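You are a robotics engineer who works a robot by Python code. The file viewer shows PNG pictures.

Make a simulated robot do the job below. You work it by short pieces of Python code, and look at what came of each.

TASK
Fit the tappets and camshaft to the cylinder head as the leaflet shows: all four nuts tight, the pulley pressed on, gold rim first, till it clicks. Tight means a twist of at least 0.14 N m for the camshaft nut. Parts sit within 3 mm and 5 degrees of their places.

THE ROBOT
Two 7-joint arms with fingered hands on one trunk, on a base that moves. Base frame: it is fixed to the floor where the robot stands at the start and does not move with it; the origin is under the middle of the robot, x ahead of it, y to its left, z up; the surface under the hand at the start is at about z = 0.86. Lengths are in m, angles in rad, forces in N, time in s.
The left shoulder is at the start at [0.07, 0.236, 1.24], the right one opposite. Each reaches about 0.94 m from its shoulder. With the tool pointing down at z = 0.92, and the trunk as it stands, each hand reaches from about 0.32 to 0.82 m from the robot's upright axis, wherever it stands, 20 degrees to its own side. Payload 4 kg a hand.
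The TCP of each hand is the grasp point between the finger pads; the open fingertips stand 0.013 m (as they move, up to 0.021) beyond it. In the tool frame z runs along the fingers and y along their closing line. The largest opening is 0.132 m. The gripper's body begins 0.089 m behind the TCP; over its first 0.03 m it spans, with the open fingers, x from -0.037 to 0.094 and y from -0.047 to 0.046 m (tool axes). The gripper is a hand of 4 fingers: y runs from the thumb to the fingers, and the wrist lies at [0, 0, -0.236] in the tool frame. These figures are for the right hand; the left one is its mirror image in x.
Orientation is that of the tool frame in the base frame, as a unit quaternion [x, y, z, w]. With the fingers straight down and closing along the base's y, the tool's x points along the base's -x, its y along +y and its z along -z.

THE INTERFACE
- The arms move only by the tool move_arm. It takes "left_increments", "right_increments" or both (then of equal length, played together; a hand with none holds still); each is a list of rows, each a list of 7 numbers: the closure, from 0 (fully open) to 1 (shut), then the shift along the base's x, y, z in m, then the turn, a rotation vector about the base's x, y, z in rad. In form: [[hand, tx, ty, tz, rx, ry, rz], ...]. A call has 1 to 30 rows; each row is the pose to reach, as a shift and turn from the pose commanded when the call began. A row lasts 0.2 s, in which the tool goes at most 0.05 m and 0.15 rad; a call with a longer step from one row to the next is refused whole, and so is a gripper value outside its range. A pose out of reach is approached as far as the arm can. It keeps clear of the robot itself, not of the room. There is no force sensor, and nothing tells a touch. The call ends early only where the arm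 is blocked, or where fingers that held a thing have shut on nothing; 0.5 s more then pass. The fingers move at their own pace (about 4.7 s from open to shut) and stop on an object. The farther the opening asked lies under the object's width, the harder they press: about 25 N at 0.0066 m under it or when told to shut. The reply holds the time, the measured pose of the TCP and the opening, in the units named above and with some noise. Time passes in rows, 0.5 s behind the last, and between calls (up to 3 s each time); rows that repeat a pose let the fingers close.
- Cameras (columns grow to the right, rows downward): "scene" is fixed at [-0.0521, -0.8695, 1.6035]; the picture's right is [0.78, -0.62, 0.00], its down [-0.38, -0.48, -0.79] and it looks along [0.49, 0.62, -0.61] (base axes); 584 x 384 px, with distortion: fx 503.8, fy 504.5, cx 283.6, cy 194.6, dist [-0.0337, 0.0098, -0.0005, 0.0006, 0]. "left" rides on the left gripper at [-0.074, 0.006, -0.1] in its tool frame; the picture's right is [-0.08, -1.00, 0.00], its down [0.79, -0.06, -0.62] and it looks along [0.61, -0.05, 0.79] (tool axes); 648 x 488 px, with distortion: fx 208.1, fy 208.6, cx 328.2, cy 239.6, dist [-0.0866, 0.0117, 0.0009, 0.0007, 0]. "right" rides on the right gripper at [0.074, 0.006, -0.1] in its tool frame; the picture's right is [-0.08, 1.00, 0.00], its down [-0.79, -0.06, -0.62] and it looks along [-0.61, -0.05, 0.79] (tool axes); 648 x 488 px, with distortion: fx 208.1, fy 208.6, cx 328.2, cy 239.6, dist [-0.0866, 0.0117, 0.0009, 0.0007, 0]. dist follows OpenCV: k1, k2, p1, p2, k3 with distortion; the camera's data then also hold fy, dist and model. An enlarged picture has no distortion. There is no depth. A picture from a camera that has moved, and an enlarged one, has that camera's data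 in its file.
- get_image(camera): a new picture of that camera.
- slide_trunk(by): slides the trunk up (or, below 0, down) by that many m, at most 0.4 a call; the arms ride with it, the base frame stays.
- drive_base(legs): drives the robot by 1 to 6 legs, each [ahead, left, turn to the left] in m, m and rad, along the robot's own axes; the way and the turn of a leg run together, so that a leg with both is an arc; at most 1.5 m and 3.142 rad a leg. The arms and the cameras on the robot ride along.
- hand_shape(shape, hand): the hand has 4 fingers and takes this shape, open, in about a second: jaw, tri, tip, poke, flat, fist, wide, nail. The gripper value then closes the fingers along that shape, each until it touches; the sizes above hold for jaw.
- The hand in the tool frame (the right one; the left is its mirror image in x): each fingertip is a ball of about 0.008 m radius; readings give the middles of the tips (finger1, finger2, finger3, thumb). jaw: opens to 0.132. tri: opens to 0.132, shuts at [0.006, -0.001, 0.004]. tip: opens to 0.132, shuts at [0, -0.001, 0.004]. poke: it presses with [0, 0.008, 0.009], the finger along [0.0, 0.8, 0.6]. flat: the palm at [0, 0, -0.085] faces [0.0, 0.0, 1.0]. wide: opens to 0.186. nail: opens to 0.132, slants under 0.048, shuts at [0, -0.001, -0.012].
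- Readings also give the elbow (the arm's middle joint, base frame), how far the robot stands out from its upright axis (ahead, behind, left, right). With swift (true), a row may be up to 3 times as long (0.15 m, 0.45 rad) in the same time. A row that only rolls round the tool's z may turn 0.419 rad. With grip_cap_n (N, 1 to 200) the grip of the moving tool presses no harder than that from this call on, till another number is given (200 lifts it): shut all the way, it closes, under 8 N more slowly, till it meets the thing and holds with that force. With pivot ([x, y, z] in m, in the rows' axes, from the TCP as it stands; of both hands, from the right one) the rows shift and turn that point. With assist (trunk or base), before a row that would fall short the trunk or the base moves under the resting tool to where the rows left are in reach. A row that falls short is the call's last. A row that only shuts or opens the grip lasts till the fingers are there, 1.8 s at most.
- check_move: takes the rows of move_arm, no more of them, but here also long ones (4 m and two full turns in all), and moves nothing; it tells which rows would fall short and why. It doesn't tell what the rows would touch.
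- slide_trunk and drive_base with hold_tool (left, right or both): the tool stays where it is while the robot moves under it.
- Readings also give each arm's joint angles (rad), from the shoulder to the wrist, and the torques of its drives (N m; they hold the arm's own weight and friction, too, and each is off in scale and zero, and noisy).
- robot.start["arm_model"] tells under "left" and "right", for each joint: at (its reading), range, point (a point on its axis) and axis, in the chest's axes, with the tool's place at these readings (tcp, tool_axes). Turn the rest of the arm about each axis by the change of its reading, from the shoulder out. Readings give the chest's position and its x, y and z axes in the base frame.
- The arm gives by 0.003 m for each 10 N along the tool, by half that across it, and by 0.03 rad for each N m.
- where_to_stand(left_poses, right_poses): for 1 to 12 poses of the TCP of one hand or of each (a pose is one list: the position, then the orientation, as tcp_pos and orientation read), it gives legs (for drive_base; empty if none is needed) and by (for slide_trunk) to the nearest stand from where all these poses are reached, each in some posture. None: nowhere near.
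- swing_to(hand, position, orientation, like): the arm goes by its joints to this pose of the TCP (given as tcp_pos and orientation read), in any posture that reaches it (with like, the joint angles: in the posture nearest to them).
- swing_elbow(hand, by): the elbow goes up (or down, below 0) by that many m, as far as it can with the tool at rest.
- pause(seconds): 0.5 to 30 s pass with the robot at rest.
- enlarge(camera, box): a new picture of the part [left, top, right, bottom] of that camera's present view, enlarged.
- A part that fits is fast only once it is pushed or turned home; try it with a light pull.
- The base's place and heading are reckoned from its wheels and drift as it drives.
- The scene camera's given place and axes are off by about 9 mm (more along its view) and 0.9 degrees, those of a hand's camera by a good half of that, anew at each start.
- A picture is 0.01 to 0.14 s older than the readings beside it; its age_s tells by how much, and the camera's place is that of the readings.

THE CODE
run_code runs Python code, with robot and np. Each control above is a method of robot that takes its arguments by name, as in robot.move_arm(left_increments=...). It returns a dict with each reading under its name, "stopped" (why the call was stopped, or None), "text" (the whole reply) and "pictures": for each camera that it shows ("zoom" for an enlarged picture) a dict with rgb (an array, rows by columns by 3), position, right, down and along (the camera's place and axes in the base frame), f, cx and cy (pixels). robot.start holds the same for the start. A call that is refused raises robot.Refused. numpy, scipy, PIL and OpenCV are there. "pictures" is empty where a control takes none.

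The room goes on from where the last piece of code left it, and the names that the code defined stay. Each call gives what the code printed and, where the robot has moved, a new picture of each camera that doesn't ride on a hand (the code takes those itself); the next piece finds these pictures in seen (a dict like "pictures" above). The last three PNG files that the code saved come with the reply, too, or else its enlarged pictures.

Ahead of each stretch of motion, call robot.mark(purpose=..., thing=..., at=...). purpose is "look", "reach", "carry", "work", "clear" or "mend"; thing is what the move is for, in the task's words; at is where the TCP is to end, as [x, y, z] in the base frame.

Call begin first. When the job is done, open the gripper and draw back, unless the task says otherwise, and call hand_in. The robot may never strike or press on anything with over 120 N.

Request:
begin()

```text
The code runs in /workdir/runs/start0.
clock: 0.0
left_tcp_pos: [0.4845, -0.0236, 1.1657]
left_orientation: [0.0, 1.0, 0.001, -0.001]
left_grip_width: 0.132
left_shape: jaw
left_fingertips: [[-0.0234, 0.0731, 0.0048], [0.0, 0.0739, 0.0042], [0.0234, 0.0742, 0.0043], [0.0005, -0.076, 0.0037]]
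left_joint angles: [2.419, 0.065, -1.972, 1.574, -1.236, 0.843, -1.662]
left_joint torques: [16.08, 4.97, 5.83, -5.76, -0.11, -0.08, -0.06]
left_elbow: [0.3074, 0.2305, 1.4923]
right_tcp_pos: [0.4364, -0.4989, 1.1641]
right_orientation: [0.0, 1.0, 0.0, 0.0]
right_grip_width: 0.1318
right_shape: jaw
right_fingertips: [[0.0223, 0.0736, 0.0052], [0.0006, 0.0735, 0.0054], [-0.0226, 0.0738, 0.0059], [0.0001, -0.0754, 0.0041]]
right_joint angles: [-0.136, 2.354, 0.126, 1.721, -1.358, 0.752, 0.344]
right_joint torques: [9.67, 12.9, 6.01, -5.0, 0.01, 0.12, -0.05]
right_elbow: [0.1342, -0.48, 1.4828]
trunk travel left (down, up): [-0.719, 0.221]
robot x, y, heading: [-0.0019, -0.0007, -0.002]
stands out: [0.585, 0.288, 0.304, 0.586]
chest position: [0.0037, -0.0022, 1.2396]
chest axes: [[1.0, 0.0, -0.0029], [0.0, 1.0, 0.0017], [0.0029, -0.0017, 1.0]]
at 0 s; pictures: scene
```

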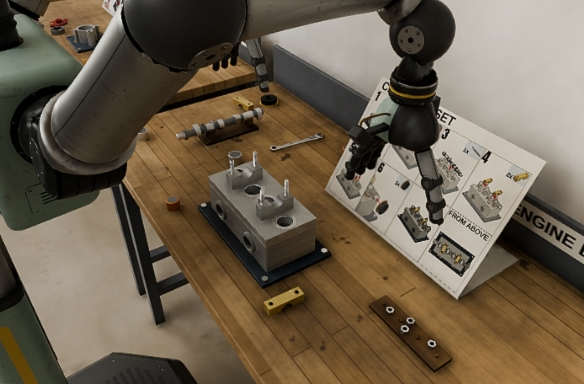

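```python
from PIL import Image
import json
print(robot.start.keys())
print(robot.start['arm_model'])
def save(p,name,scale=1):
    im=Image.fromarray(p['rgb'])
    if scale!=1: im=im.resize((int(im.width*scale),int(im.height*scale)),Image.LANCZOS)
    im.save(name)
P0={}
for c in ['scene','left','right']:
    r=robot.get_image(camera=c)
    p=r['pictures'][c]; P0[c]=p
    print(c,{k:v for k,v in p.items() if k!='rgb'})
    save(p,c+'0.png',2)
```

```text
dict_keys(['stopped', 'text', 'clock', 'left_tcp_pos', 'left_orientation', 'left_grip_width', 'left_shape', 'left_fingertips', 'left_joint angles', 'left_joint torques', 'left_elbow', 'right_tcp_pos', 'right_orientation', 'right_grip_width', 'right_shape', 'right_fingertips', 'right_joint angles', 'right_joint torques', 'right_elbow', 'trunk travel left (down, up)', 'robot x, y, heading', 'stands out', 'chest position', 'chest axes', 'pictures', 'arm_model'])
{'left': {'at': [2.41938, 0.06423, -1.97205, 1.57499, -1.23639, 0.84299, -1.66068], 'range': [[-1.15192, 2.96706], [-0.40143, 2.56563], [-2.56563, 2.56563], [0.03491, 2.51327], [-1.46608, 1.46608], [-2.00713, 2.00713], [-3.00197, 3.00197]], 'point': [[0.0663, 0.1644, 0.0002], [0.0663, 0.2377, 0.0001], [0.1349, 0.2445, 0.0783], [0.3052, 0.2315, 0.2542], [0.4183, -0.0241, 0.2176], [0.4769, -0.019, 0.1657], [0.4772, -0.0191, 0.1107]], 'axis': [[0.0, -1.0, 0.0017], [-0.7523, 0.0011, 0.6588], [-0.6575, -0.0654, -0.7506], [0.676, 0.3887, -0.626], [-0.6589, -0.0616, -0.7497], [-0.0898, 0.996, -0.0028], [-0.0049, 0.0024, 1.0]], 'slides': [False, False, False, False, False, False, False], 'tcp': [0.4781, -0.0195, -0.0707], 'tool_axes': [[-1.0, -0.0001, -0.0049], [-0.0001, 1.0, -0.0024], [0.0049, -0.0024, -1.0]]}, 'right': {'at': [-0.13666, 2.35515, 0.12479, 1.72177, -1.35769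, 0.75259, 0.34366], 'range': [[-1.15192, 2.96706], [-0.40143, 2.56563], [-2.56563, 2.56563], [0.03491, 2.51327], [-1.46608, 1.46608], [-2.00713, 2.00713], [-3.00197, 3.00197]], 'point': [[0.0663, -0.1601, 0.0008], [0.0663, -0.2334, 0.0009], [0.0762, -0.307, 0.074], [0.1303, -0.4761, 0.2431], [0.4096, -0.4435, 0.2226], [0.4279, -0.4941, 0.1655], [0.4282, -0.4943, 0.1105]], 'axis': [[0.0, -1.0, 0.0017], [-0.9911, 0.0002, 0.1333], [0.0941, -0.7066, 0.7013], [-0.0298, 0.7021, 0.7115], [0.2426, -0.6854, 0.6866], [0.9414, 0.3372, 0.0039], [0.0051, -0.0026, -1.0]], 'slides': [False, False, False, False, False, False, False], 'tcp': [0.4291, -0.4948, -0.0708], 'tool_axes': [[-1.0, -0.0003, -0.0051], [-0.0003, 1.0, -0.0026], [0.0051, -0.0026, -1.0]]}}
scene {'position': array([-0.0521, -0.8695,  1.6035]), 'right': array([ 0.7838, -0.621 ,  0.    ]), 'down': array([-0.3796, -0.4791, -0.7914]), 'along': array([ 0.4915,  0.6203, -0.6113]), 'f': 503.8, 'cx': 283.6, 'cy': 194.6, 'fy': 504.5, 'dist': array([-0.0337,  0.0098, -0.0005,  0.0006,  0.    ]), 'model': 'radial', 'age_s': 0.135}
left {'position': array([ 0.558 , -0.0161,  1.2662]), 'right': array([ 0.0777, -0.997 , -0.0022]), 'down': array([-0.7841, -0.0626,  0.6174]), 'along': array([-0.6158, -0.0462, -0.7866]), 'f': 208.1, 'cx': 328.2, 'cy': 239.6, 'fy': 208.6, 'dist': array([-0.0866,  0.0117,  0.0009,  0.0007,  0.    ]), 'model': 'radial', 'age_s': 0.126}
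right {'position': array([ 0.3615, -0.4946,  1.2652]), 'right': array([0.0753, 0.9971, 0.002 ]), 'down': array([ 0.7856, -0.0605,  0.6158]), 'along': array([ 0.6141, -0.0448, -0.788 ]), 'f': 208.1, 'cx': 328.2, 'cy': 239.6, 'fy': 208.6, 'dist': array([-0.0866,  0.0117,  0.0009,  0.0007,  0.    ]), 'model': 'radial', 'age_s': 0.131}
at 0 s; pictures: scene0.png, left0.png, right0.png
```

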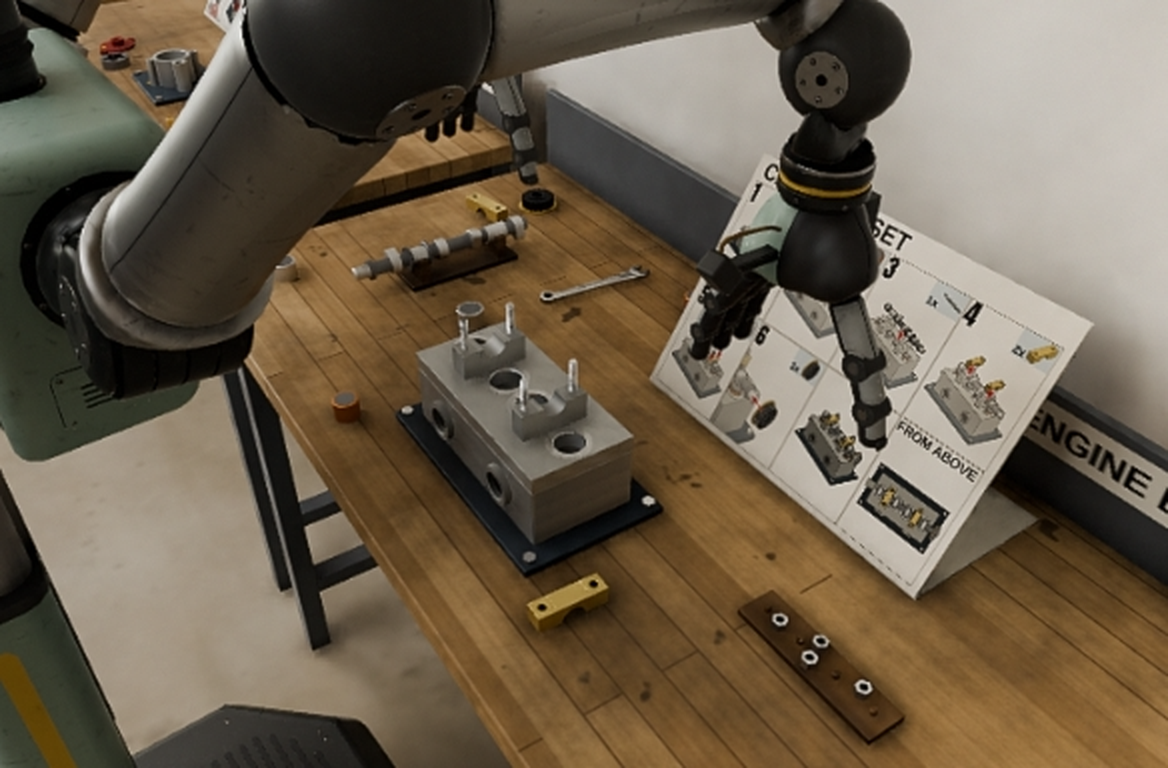

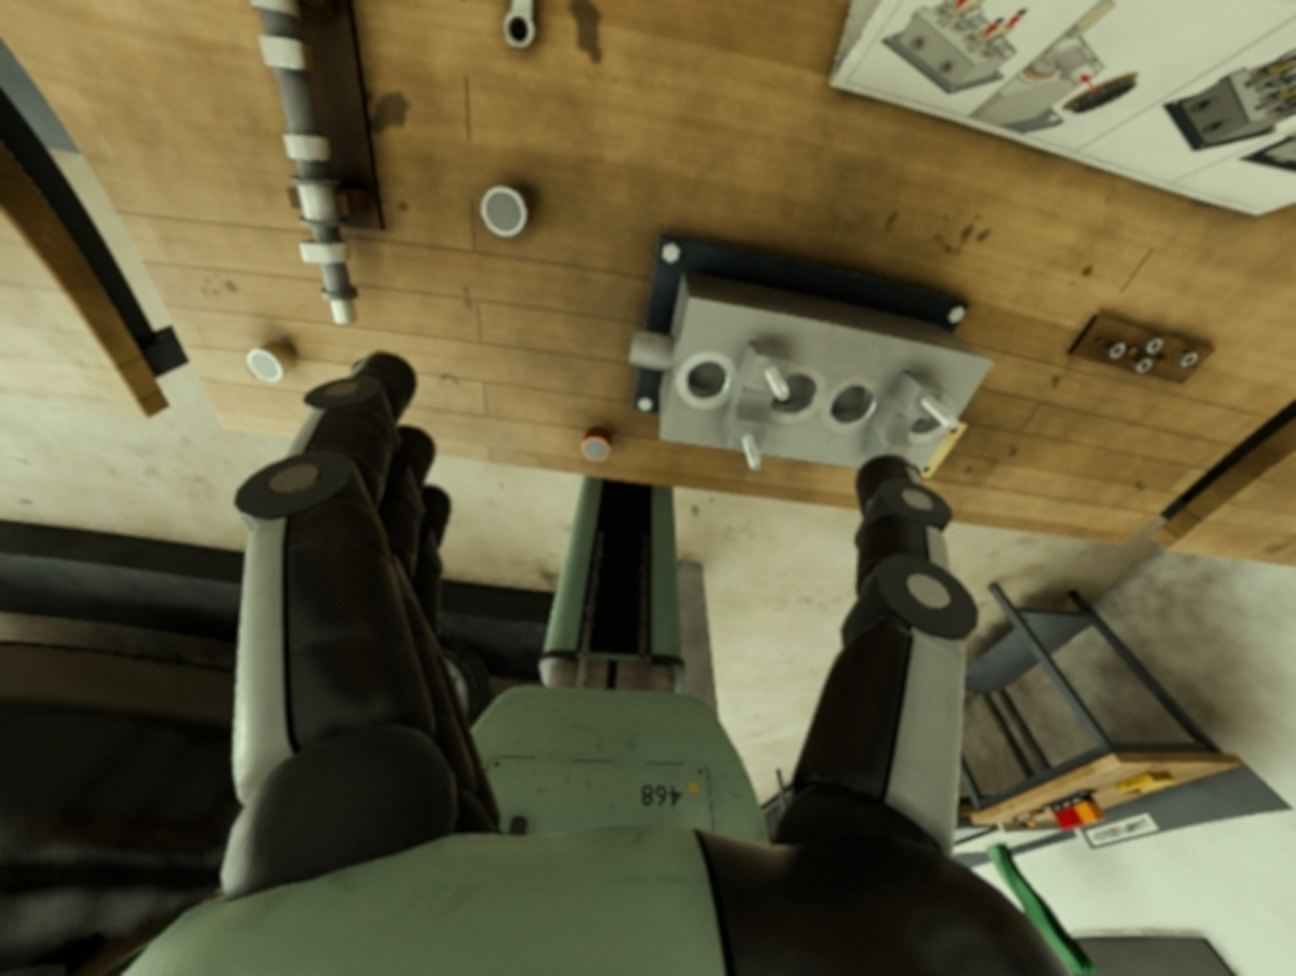

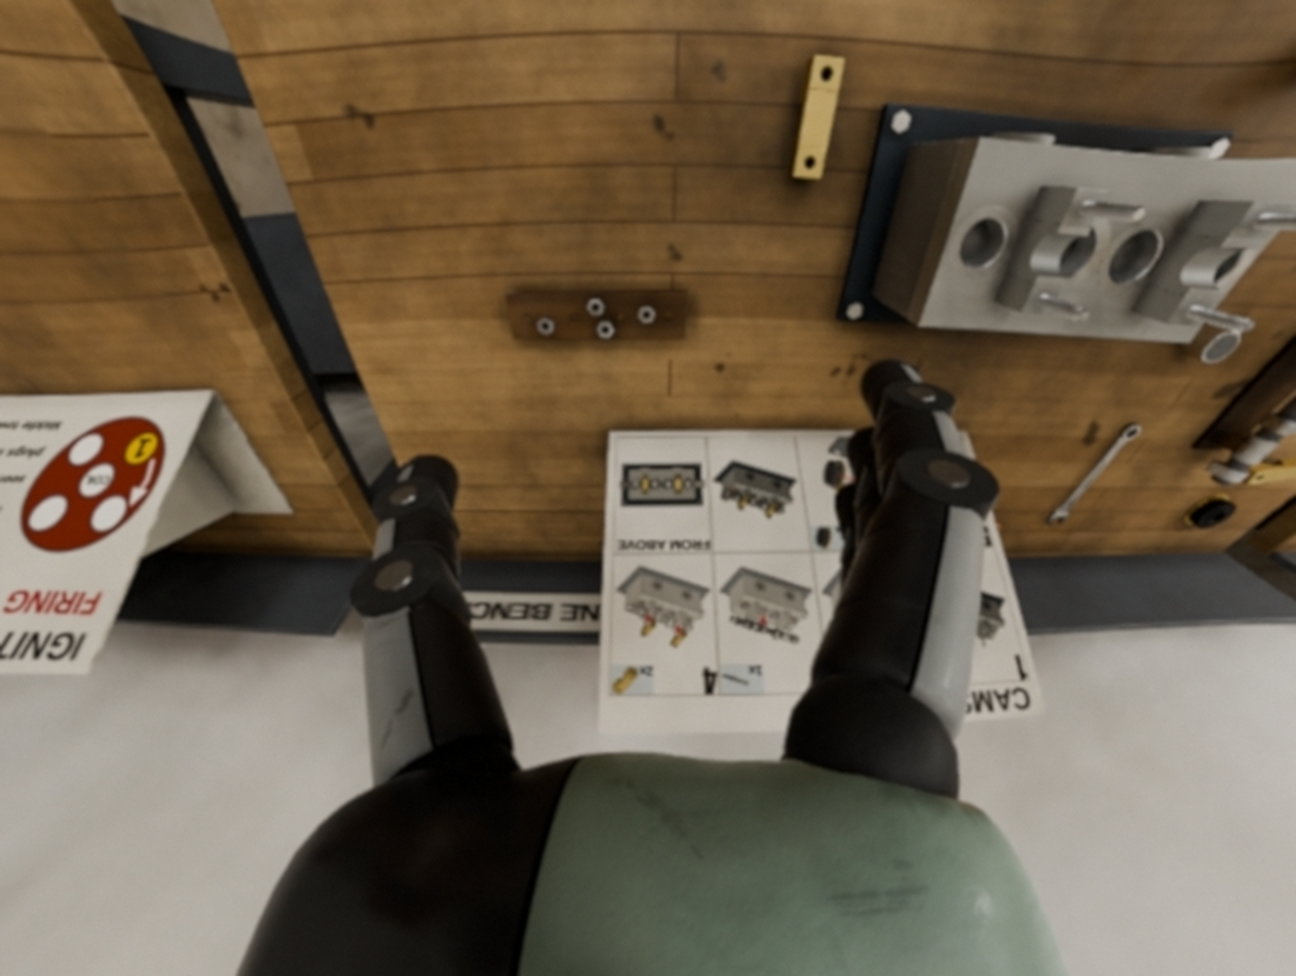

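```python
def zoom(cam,box,name=None,rot=False):
    r=robot.enlarge(camera=cam,box=[int(b) for b in box])
    p=r['pictures']['zoom']
    if name:
        im=Image.fromarray(p['rgb'])
        if rot: im=im.rotate(180)
        im.save(name)
    return p
p=zoom('scene',[320,70,560,310],'a.png'); print(p['rgb'].shape,{k:v for k,v in p.items() if k!='rgb'})
p=zoom('right',[295,205,525,375],'b.png',True); print(p['rgb'].shape)
p=zoom('left',[410,0,648,120],'c.png')
```

```text
(385, 584, 3) {'position': array([-0.0521, -0.8695,  1.6035]), 'right': array([ 0.7838, -0.621 ,  0.    ]), 'down': array([-0.3796, -0.4791, -0.7914]), 'along': array([ 0.4915,  0.6203, -0.6113]), 'f': 800.9, 'cx': 95.2, 'cy': 199.6, 'age_s': 0.135}
(488, 648, 3)
at 0 s; pictures: a.png, b.png, c.png
```

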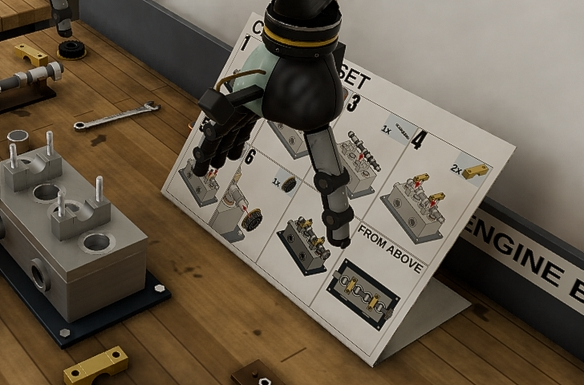

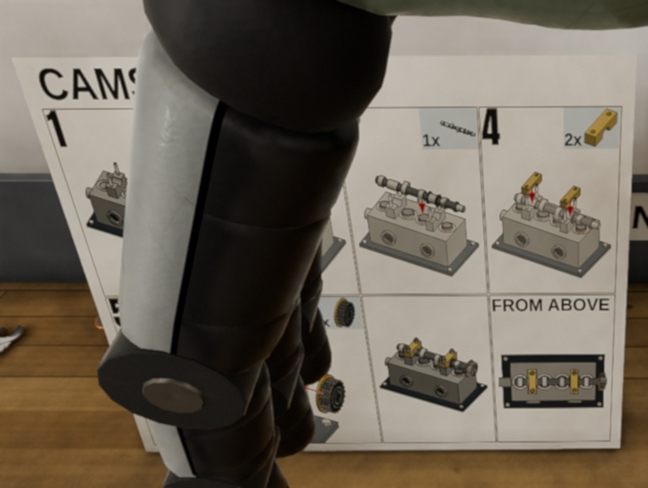

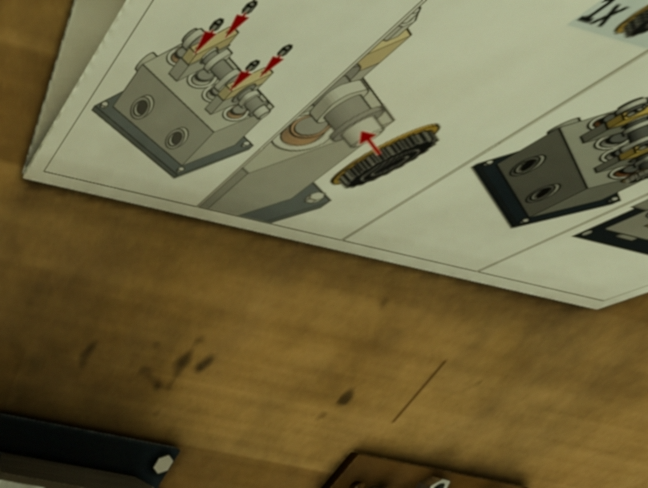

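```python
def zsave(cam,box,name,rot=False,s=2):
    p=zoom(cam,box)
    im=Image.fromarray(p['rgb'])
    if rot: im=im.rotate(180)
    im=im.resize((int(im.width*s),int(im.height*s)),Image.LANCZOS)
    im.save(name)
    return p
p=zsave('scene',[410,215,500,285],'a.png')
p=zsave('scene',[370,190,460,250],'b.png')
p=zsave('scene',[420,125,540,225],'c.png')
```

```text
at 0 s; pictures: a.png, b.png, c.png
```

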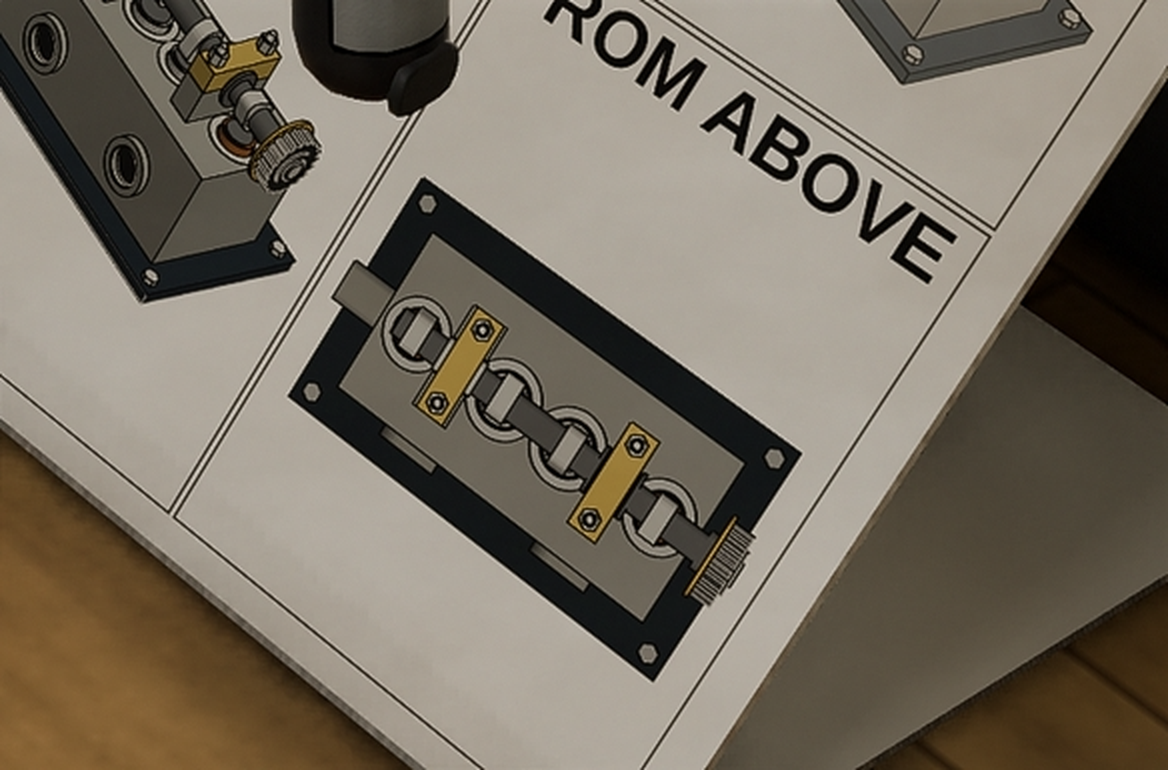

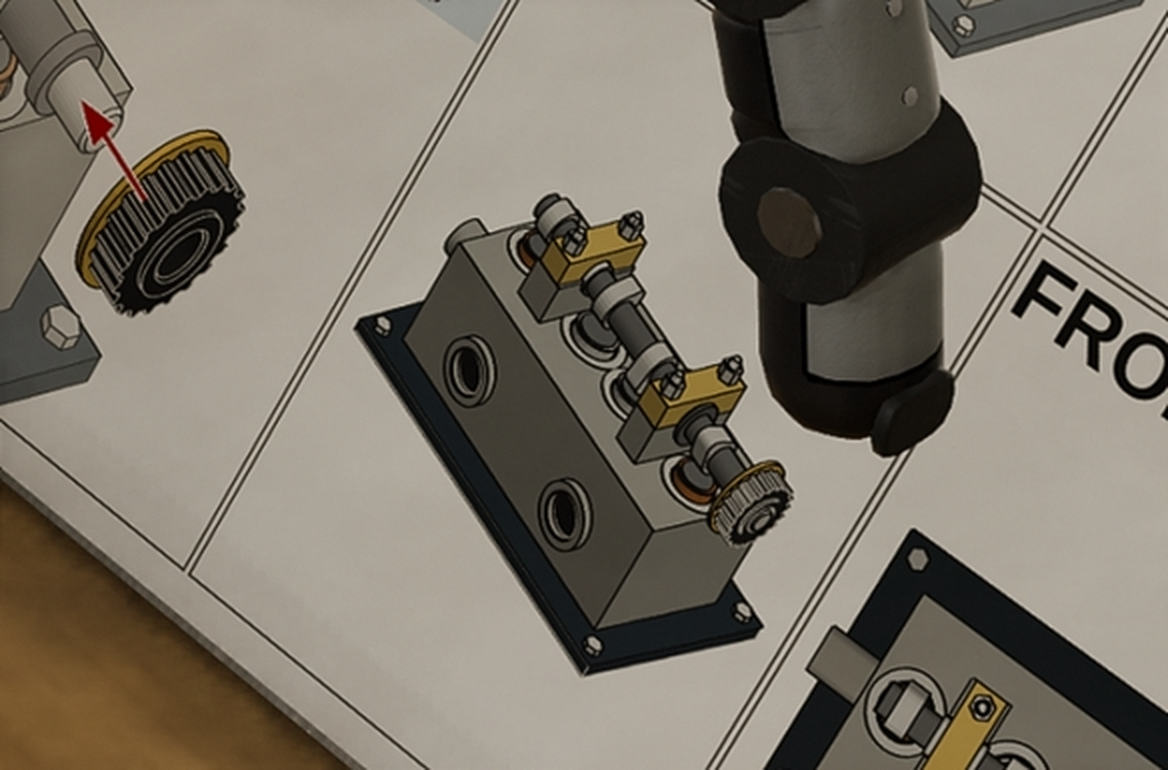

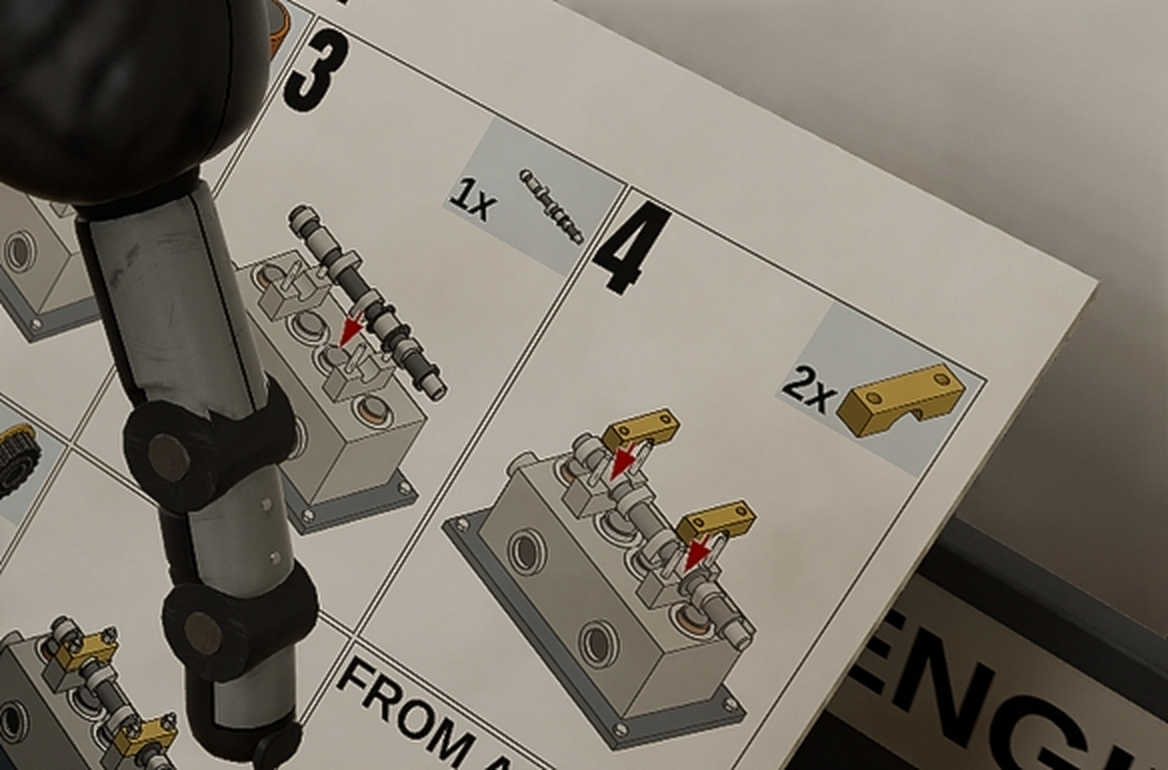

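```python
p=zsave('right',[305,218,405,280],'a.png',True)
p=zsave('right',[305,275,415,355],'b.png',True)
p=zsave('scene',[325,150,425,230],'c.png')
```

```text
at 0 s; pictures: a.png, b.png, c.png
```

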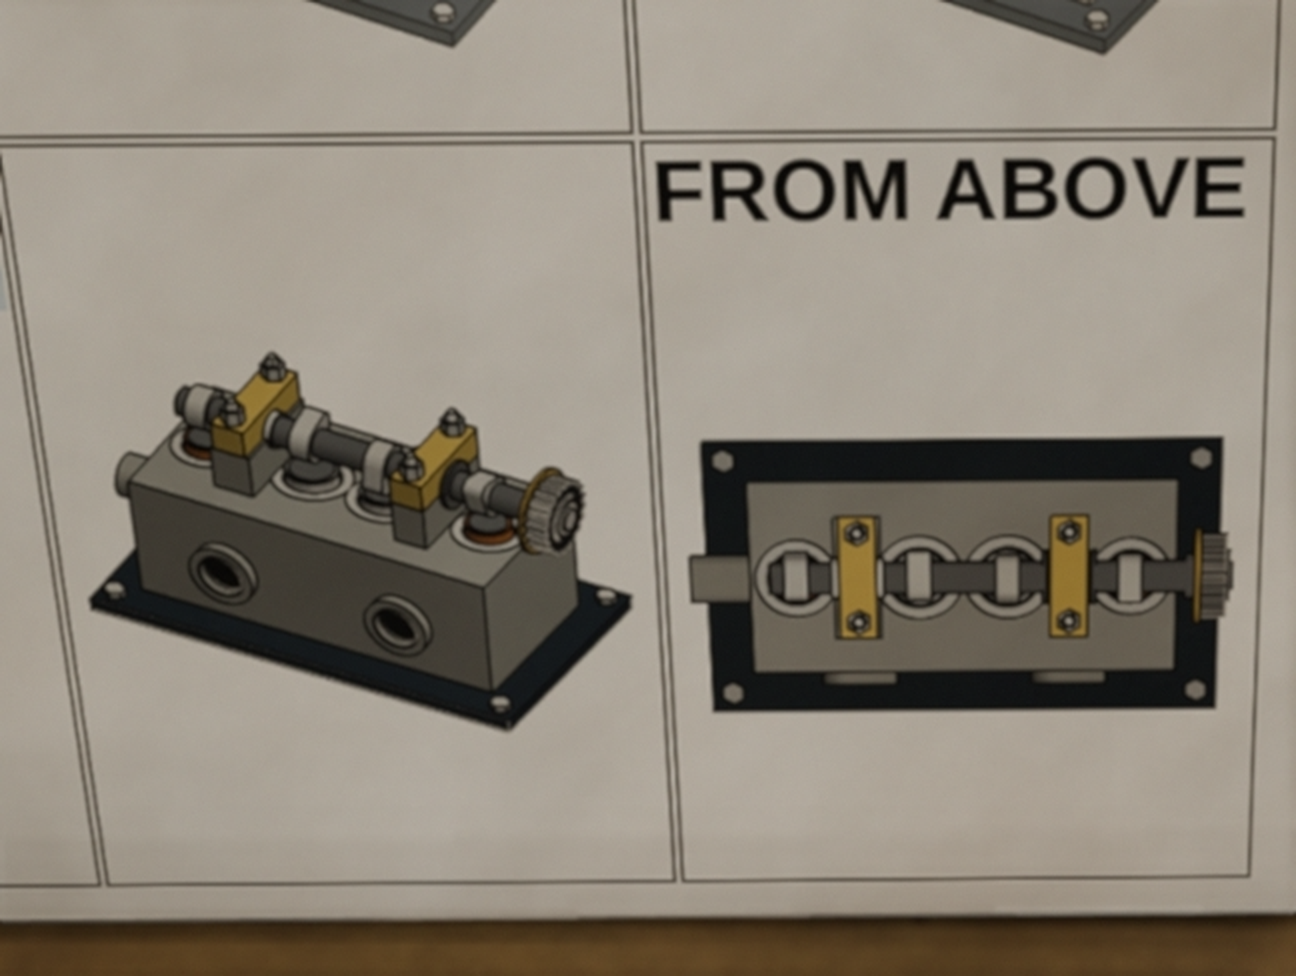

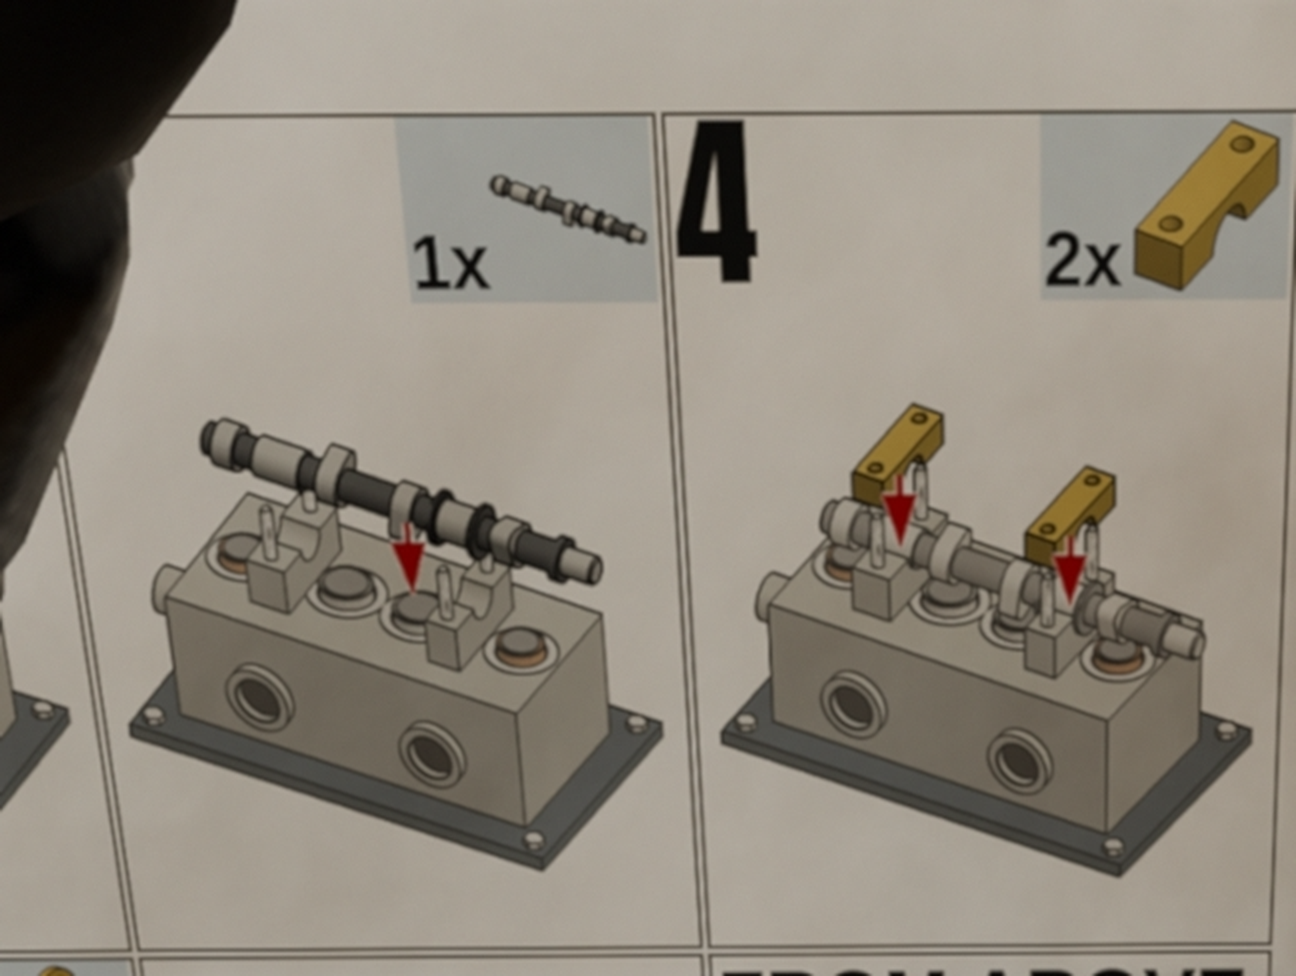

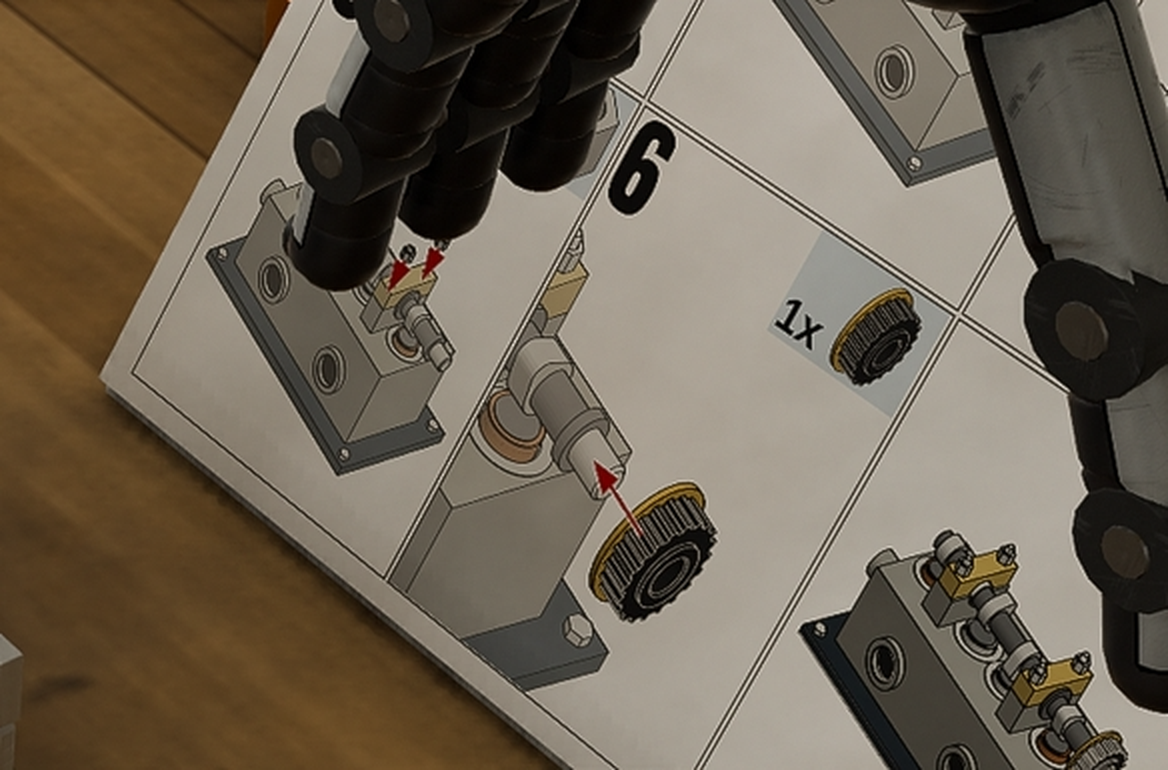

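```python
Z={}
Z['s_head']=zsave('scene',[190,140,340,290],'a.png')
Z['s_cam']=zsave('scene',[165,85,295,160],'b.png')
Z['s_wr']=zsave('scene',[260,110,360,175],'c.png')
```

```text
at 0 s; pictures: a.png, b.png, c.png
```

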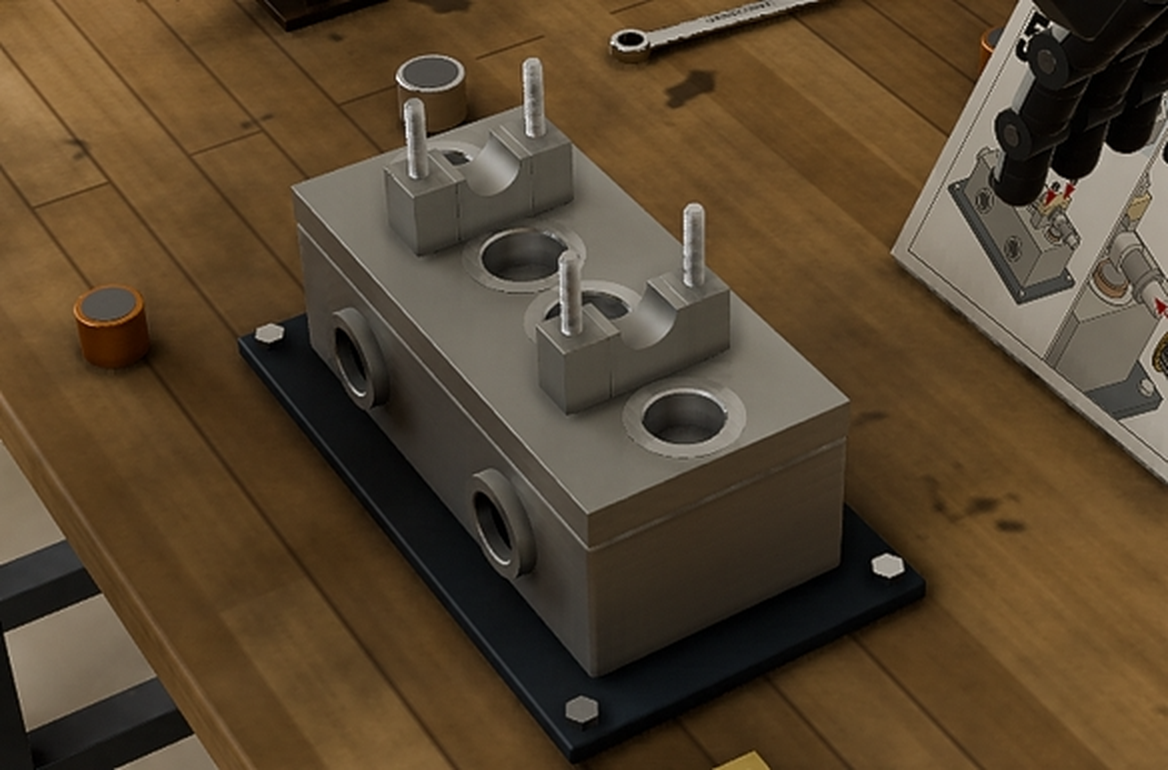

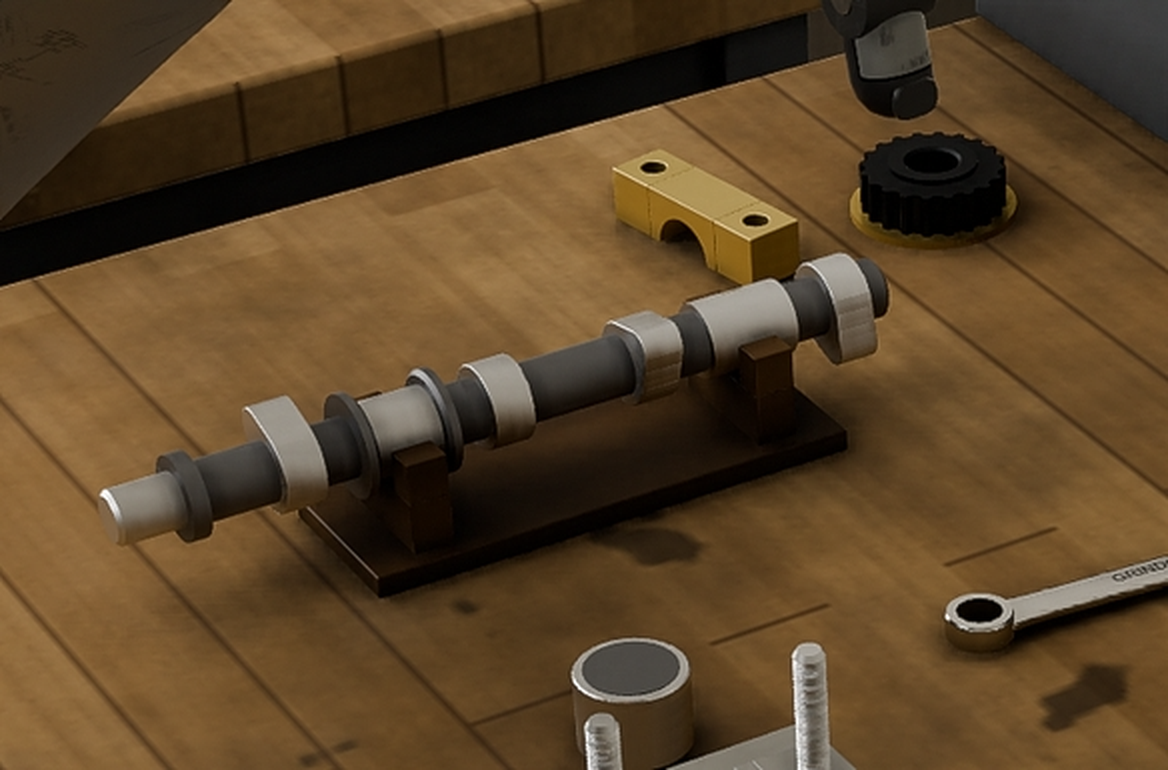

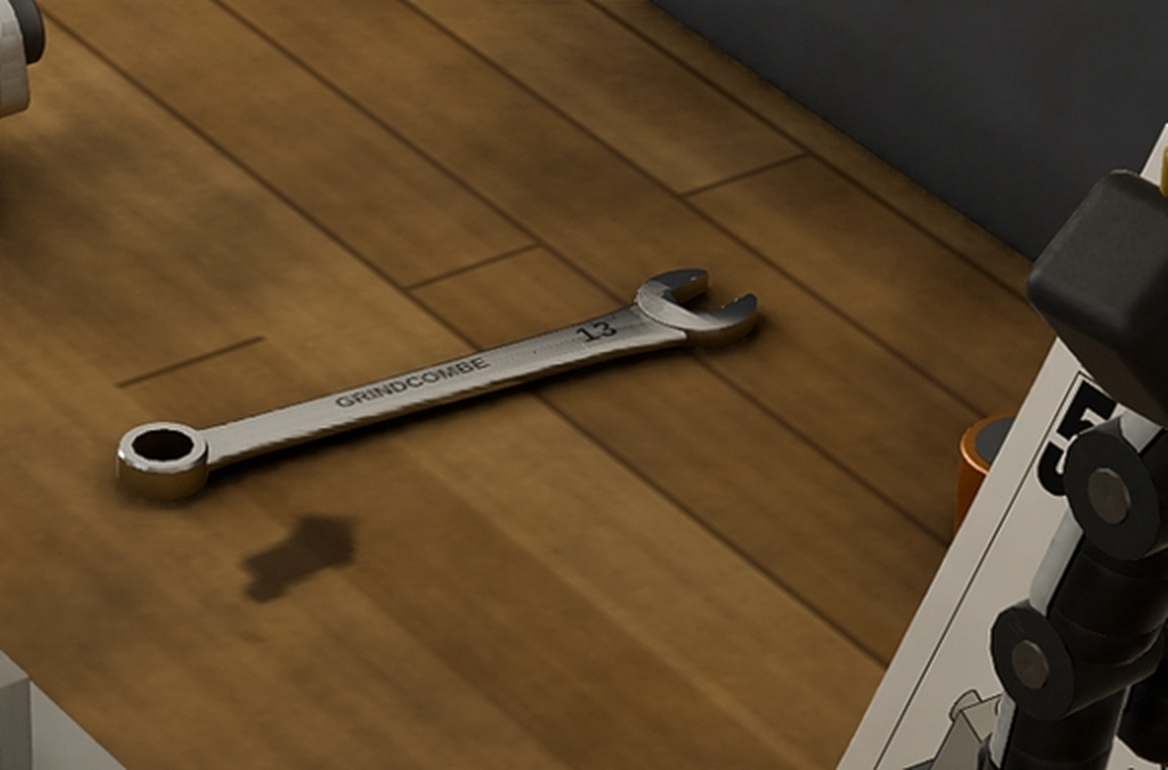

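```python
Z['s_nuts']=zsave('scene',[362,295,459,372],'a.png')
Z['r_nuts']=zsave('right',[245,118,353,198],'b.png')
Z['l_head']=zsave('left',[310,110,500,250],'c.png')
```

```text
at 0 s; pictures: a.png, b.png, c.png
```

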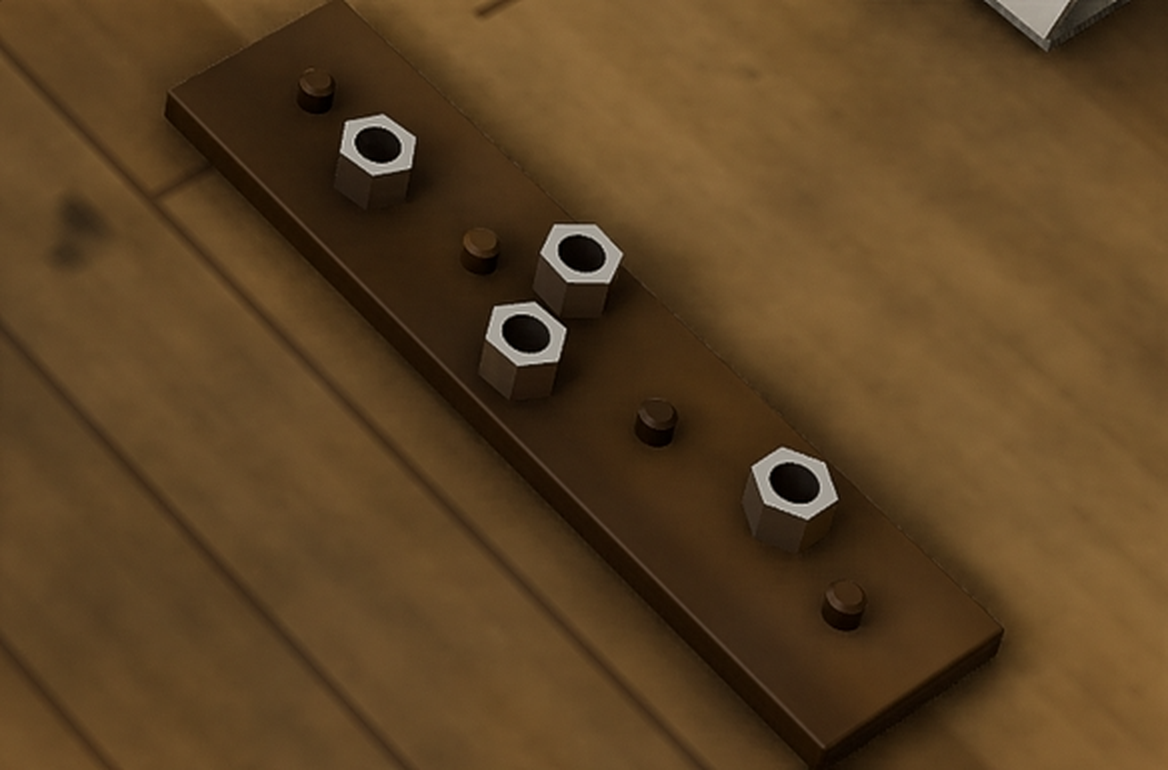

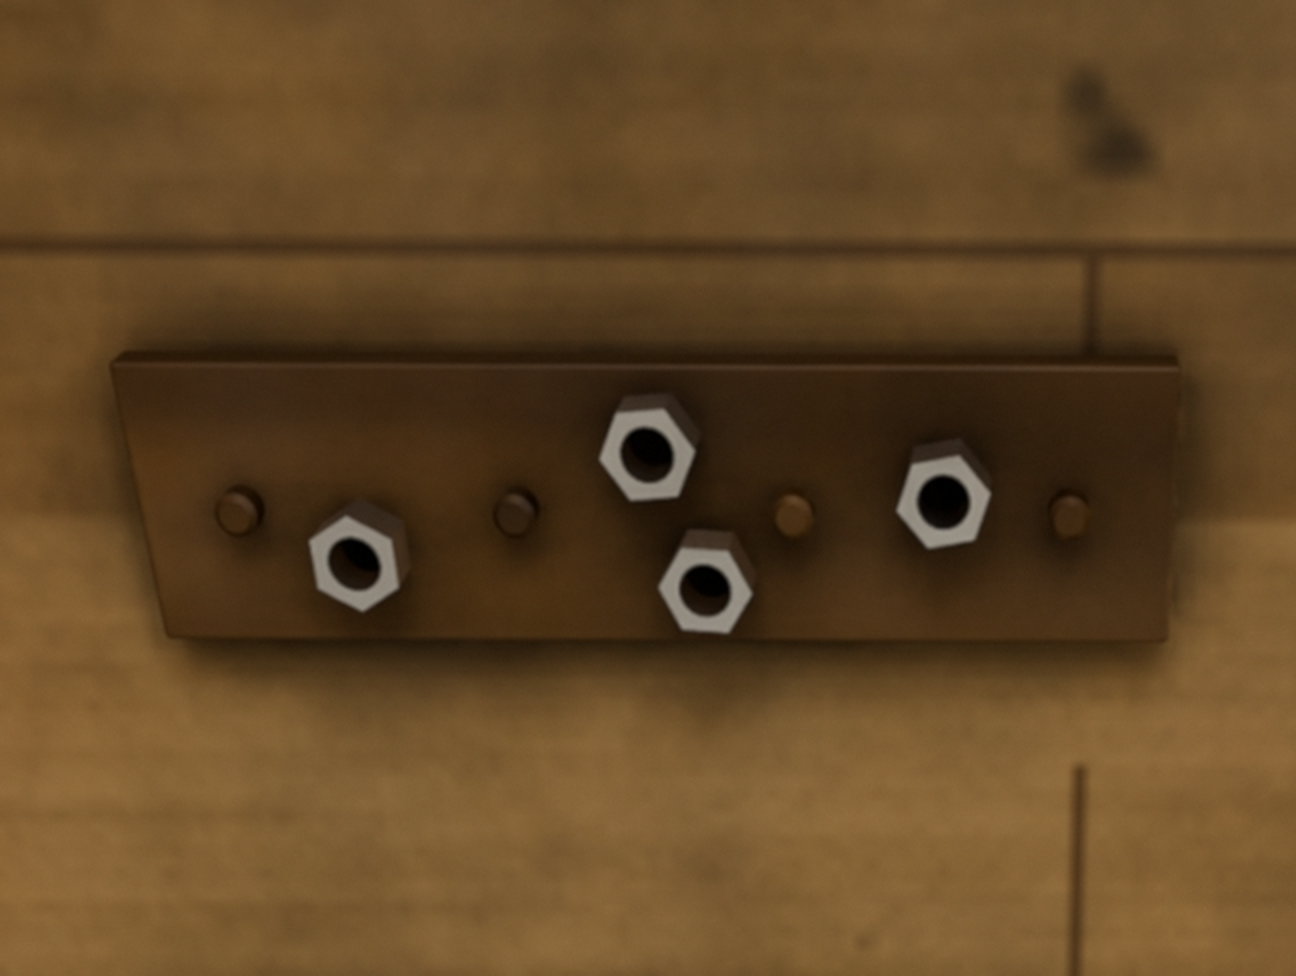

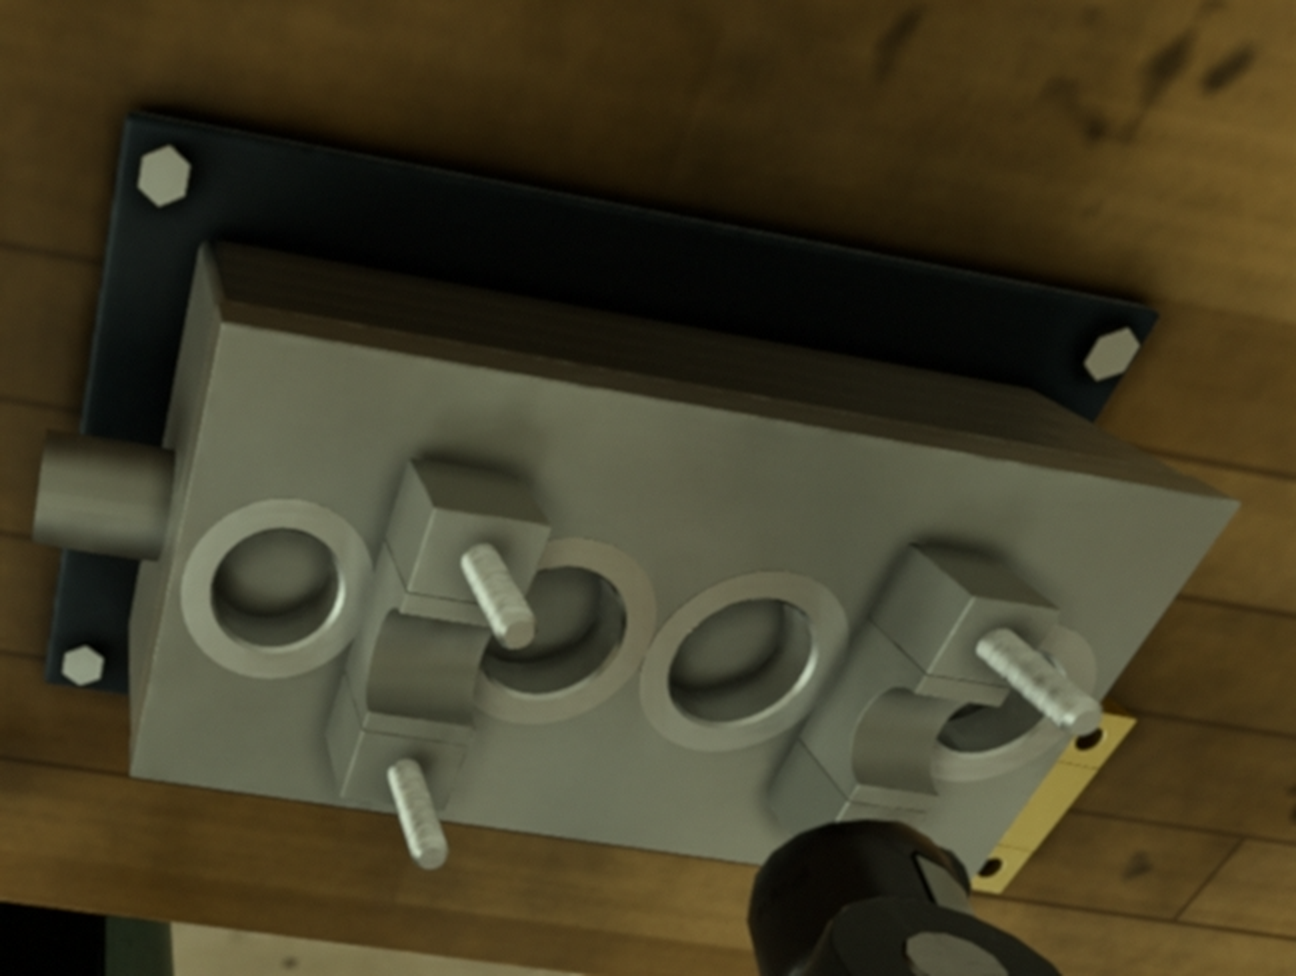

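```python
for i in range(4):
    r=robot.get_image(camera='left')
    p=r['pictures']['left']
    print({k:v for k,v in r.items() if k not in('pictures',)} if i==0 else '', p['position'],p['along'],p['right'])
for i in range(3):
    r=robot.enlarge(camera='left',box=[310,110,418,191])
    p=r['pictures']['zoom']
    print({k:v for k,v in r.items() if k not in('pictures',)} if i==0 else '', {k:v for k,v in p.items() if k!='rgb'})
print(robot.start['text'])
print([m for m in dir(robot) if not m.startswith('_')])
```

```text
{'stopped': None, 'text': 'taken', 'taken': ''} [ 0.558  -0.0161  1.2662] [-0.6158 -0.0462 -0.7866] [ 0.0777 -0.997  -0.0022]
 [ 0.558  -0.0161  1.2662] [-0.6158 -0.0462 -0.7866] [ 0.0777 -0.997  -0.0022]
 [ 0.558  -0.0161  1.2662] [-0.6158 -0.0462 -0.7866] [ 0.0777 -0.997  -0.0022]
 [ 0.558  -0.0161  1.2662] [-0.6158 -0.0462 -0.7866] [ 0.0777 -0.997  -0.0022]
{'stopped': None, 'text': '5.57 times; it has an f, cx and cy of its own', '5.57 times; it has an f, cx and cy of its own': ''} {'position': array([ 0.558 , -0.0161,  1.2662]), 'right': array([ 0.0777, -0.997 , -0.0022]), 'down': array([-0.7841, -0.0626,  0.6174]), 'along': array([-0.6158, -0.0462, -0.7866]), 'f': 1159.1, 'cx': 113.4, 'cy': 759.5, 'age_s': 0.126}
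 {'position': array([ 0.558 , -0.0161,  1.2662]), 'right': array([ 0.0777, -0.997 , -0.0022]), 'down': array([-0.7841, -0.0626,  0.6174]), 'along': array([-0.6158, -0.0462, -0.7866]), 'f': 1159.1, 'cx': 113.4, 'cy': 759.5, 'age_s': 0.126}
 {'position': array([ 0.558 , -0.0161,  1.2662]), 'right': array([ 0.0777, -0.997 , -0.0022]), 'down': array([-0.7841, -0.0626,  0.6174]), 'along': array([-0.6158, -0.0462, -0.7866]), 'f': 1159.1, 'cx': 113.4, 'cy': 759.5, 'age_s': 0.126}
clock: 0.0
left_tcp_pos: [0.4845, -0.0236, 1.1657]
left_orientation: [0.0, 1.0, 0.001, -0.001]
left_grip_width: 0.132
left_shape: jaw
left_fingertips: [[-0.0234, 0.0731, 0.0048], [0.0, 0.0739, 0.0042], [0.0234, 0.0742, 0.0043], [0.0005, -0.076, 0.0037]]
left_joint angles: [2.419, 0.065, -1.972, 1.574, -1.236, 0.843, -1.662]
left_joint torques: [16.08, 4.97, 5.83, -5.76, -0.11, -0.08, -0.06]
left_elbow: [0.3074, 0.2305, 1.4923]
right_tcp_pos: [0.4364, -0.4989, 1.1641]
right_orientation: [0.0, 1.0, 0.0, 0.0]
right_grip_width: 0.1318
right_shape: jaw
right_fingertips: [[0.0223, 0.0736, 0.0052], [0.0006, 0.0735, 0.0054], [-0.0226, 0.0738, 0.0059], [0.0001, -0.0754, 0.0041]]
right_joint angles: [-0.136, 2.354, 0.126, 1.721, -1.358, 0.752, 0.344]
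right_joint torques: [9.67, 12.9, 6.01, -5.0, 0.01, 0.12, -0.05]
right_elbow: [0.1342, -0.48, 1.4828]
trunk travel left (down, up): [-0.719, 0.221]
robot x, y, heading: [-0.0019, -0.0007, -0.002]
stands out: [0.585, 0.288, 0.304, 0.586]
chest position: [0.0037, -0.0022, 1.2396]
chest axes: [[1.0, 0.0, -0.0029], [0.0, 1.0, 0.0017], [0.0029, -0.0017, 1.0]]
['Refused', 'start']
at 0 s; pictures: 024_zoom.png, 025_zoom.png, 026_zoom.png
```

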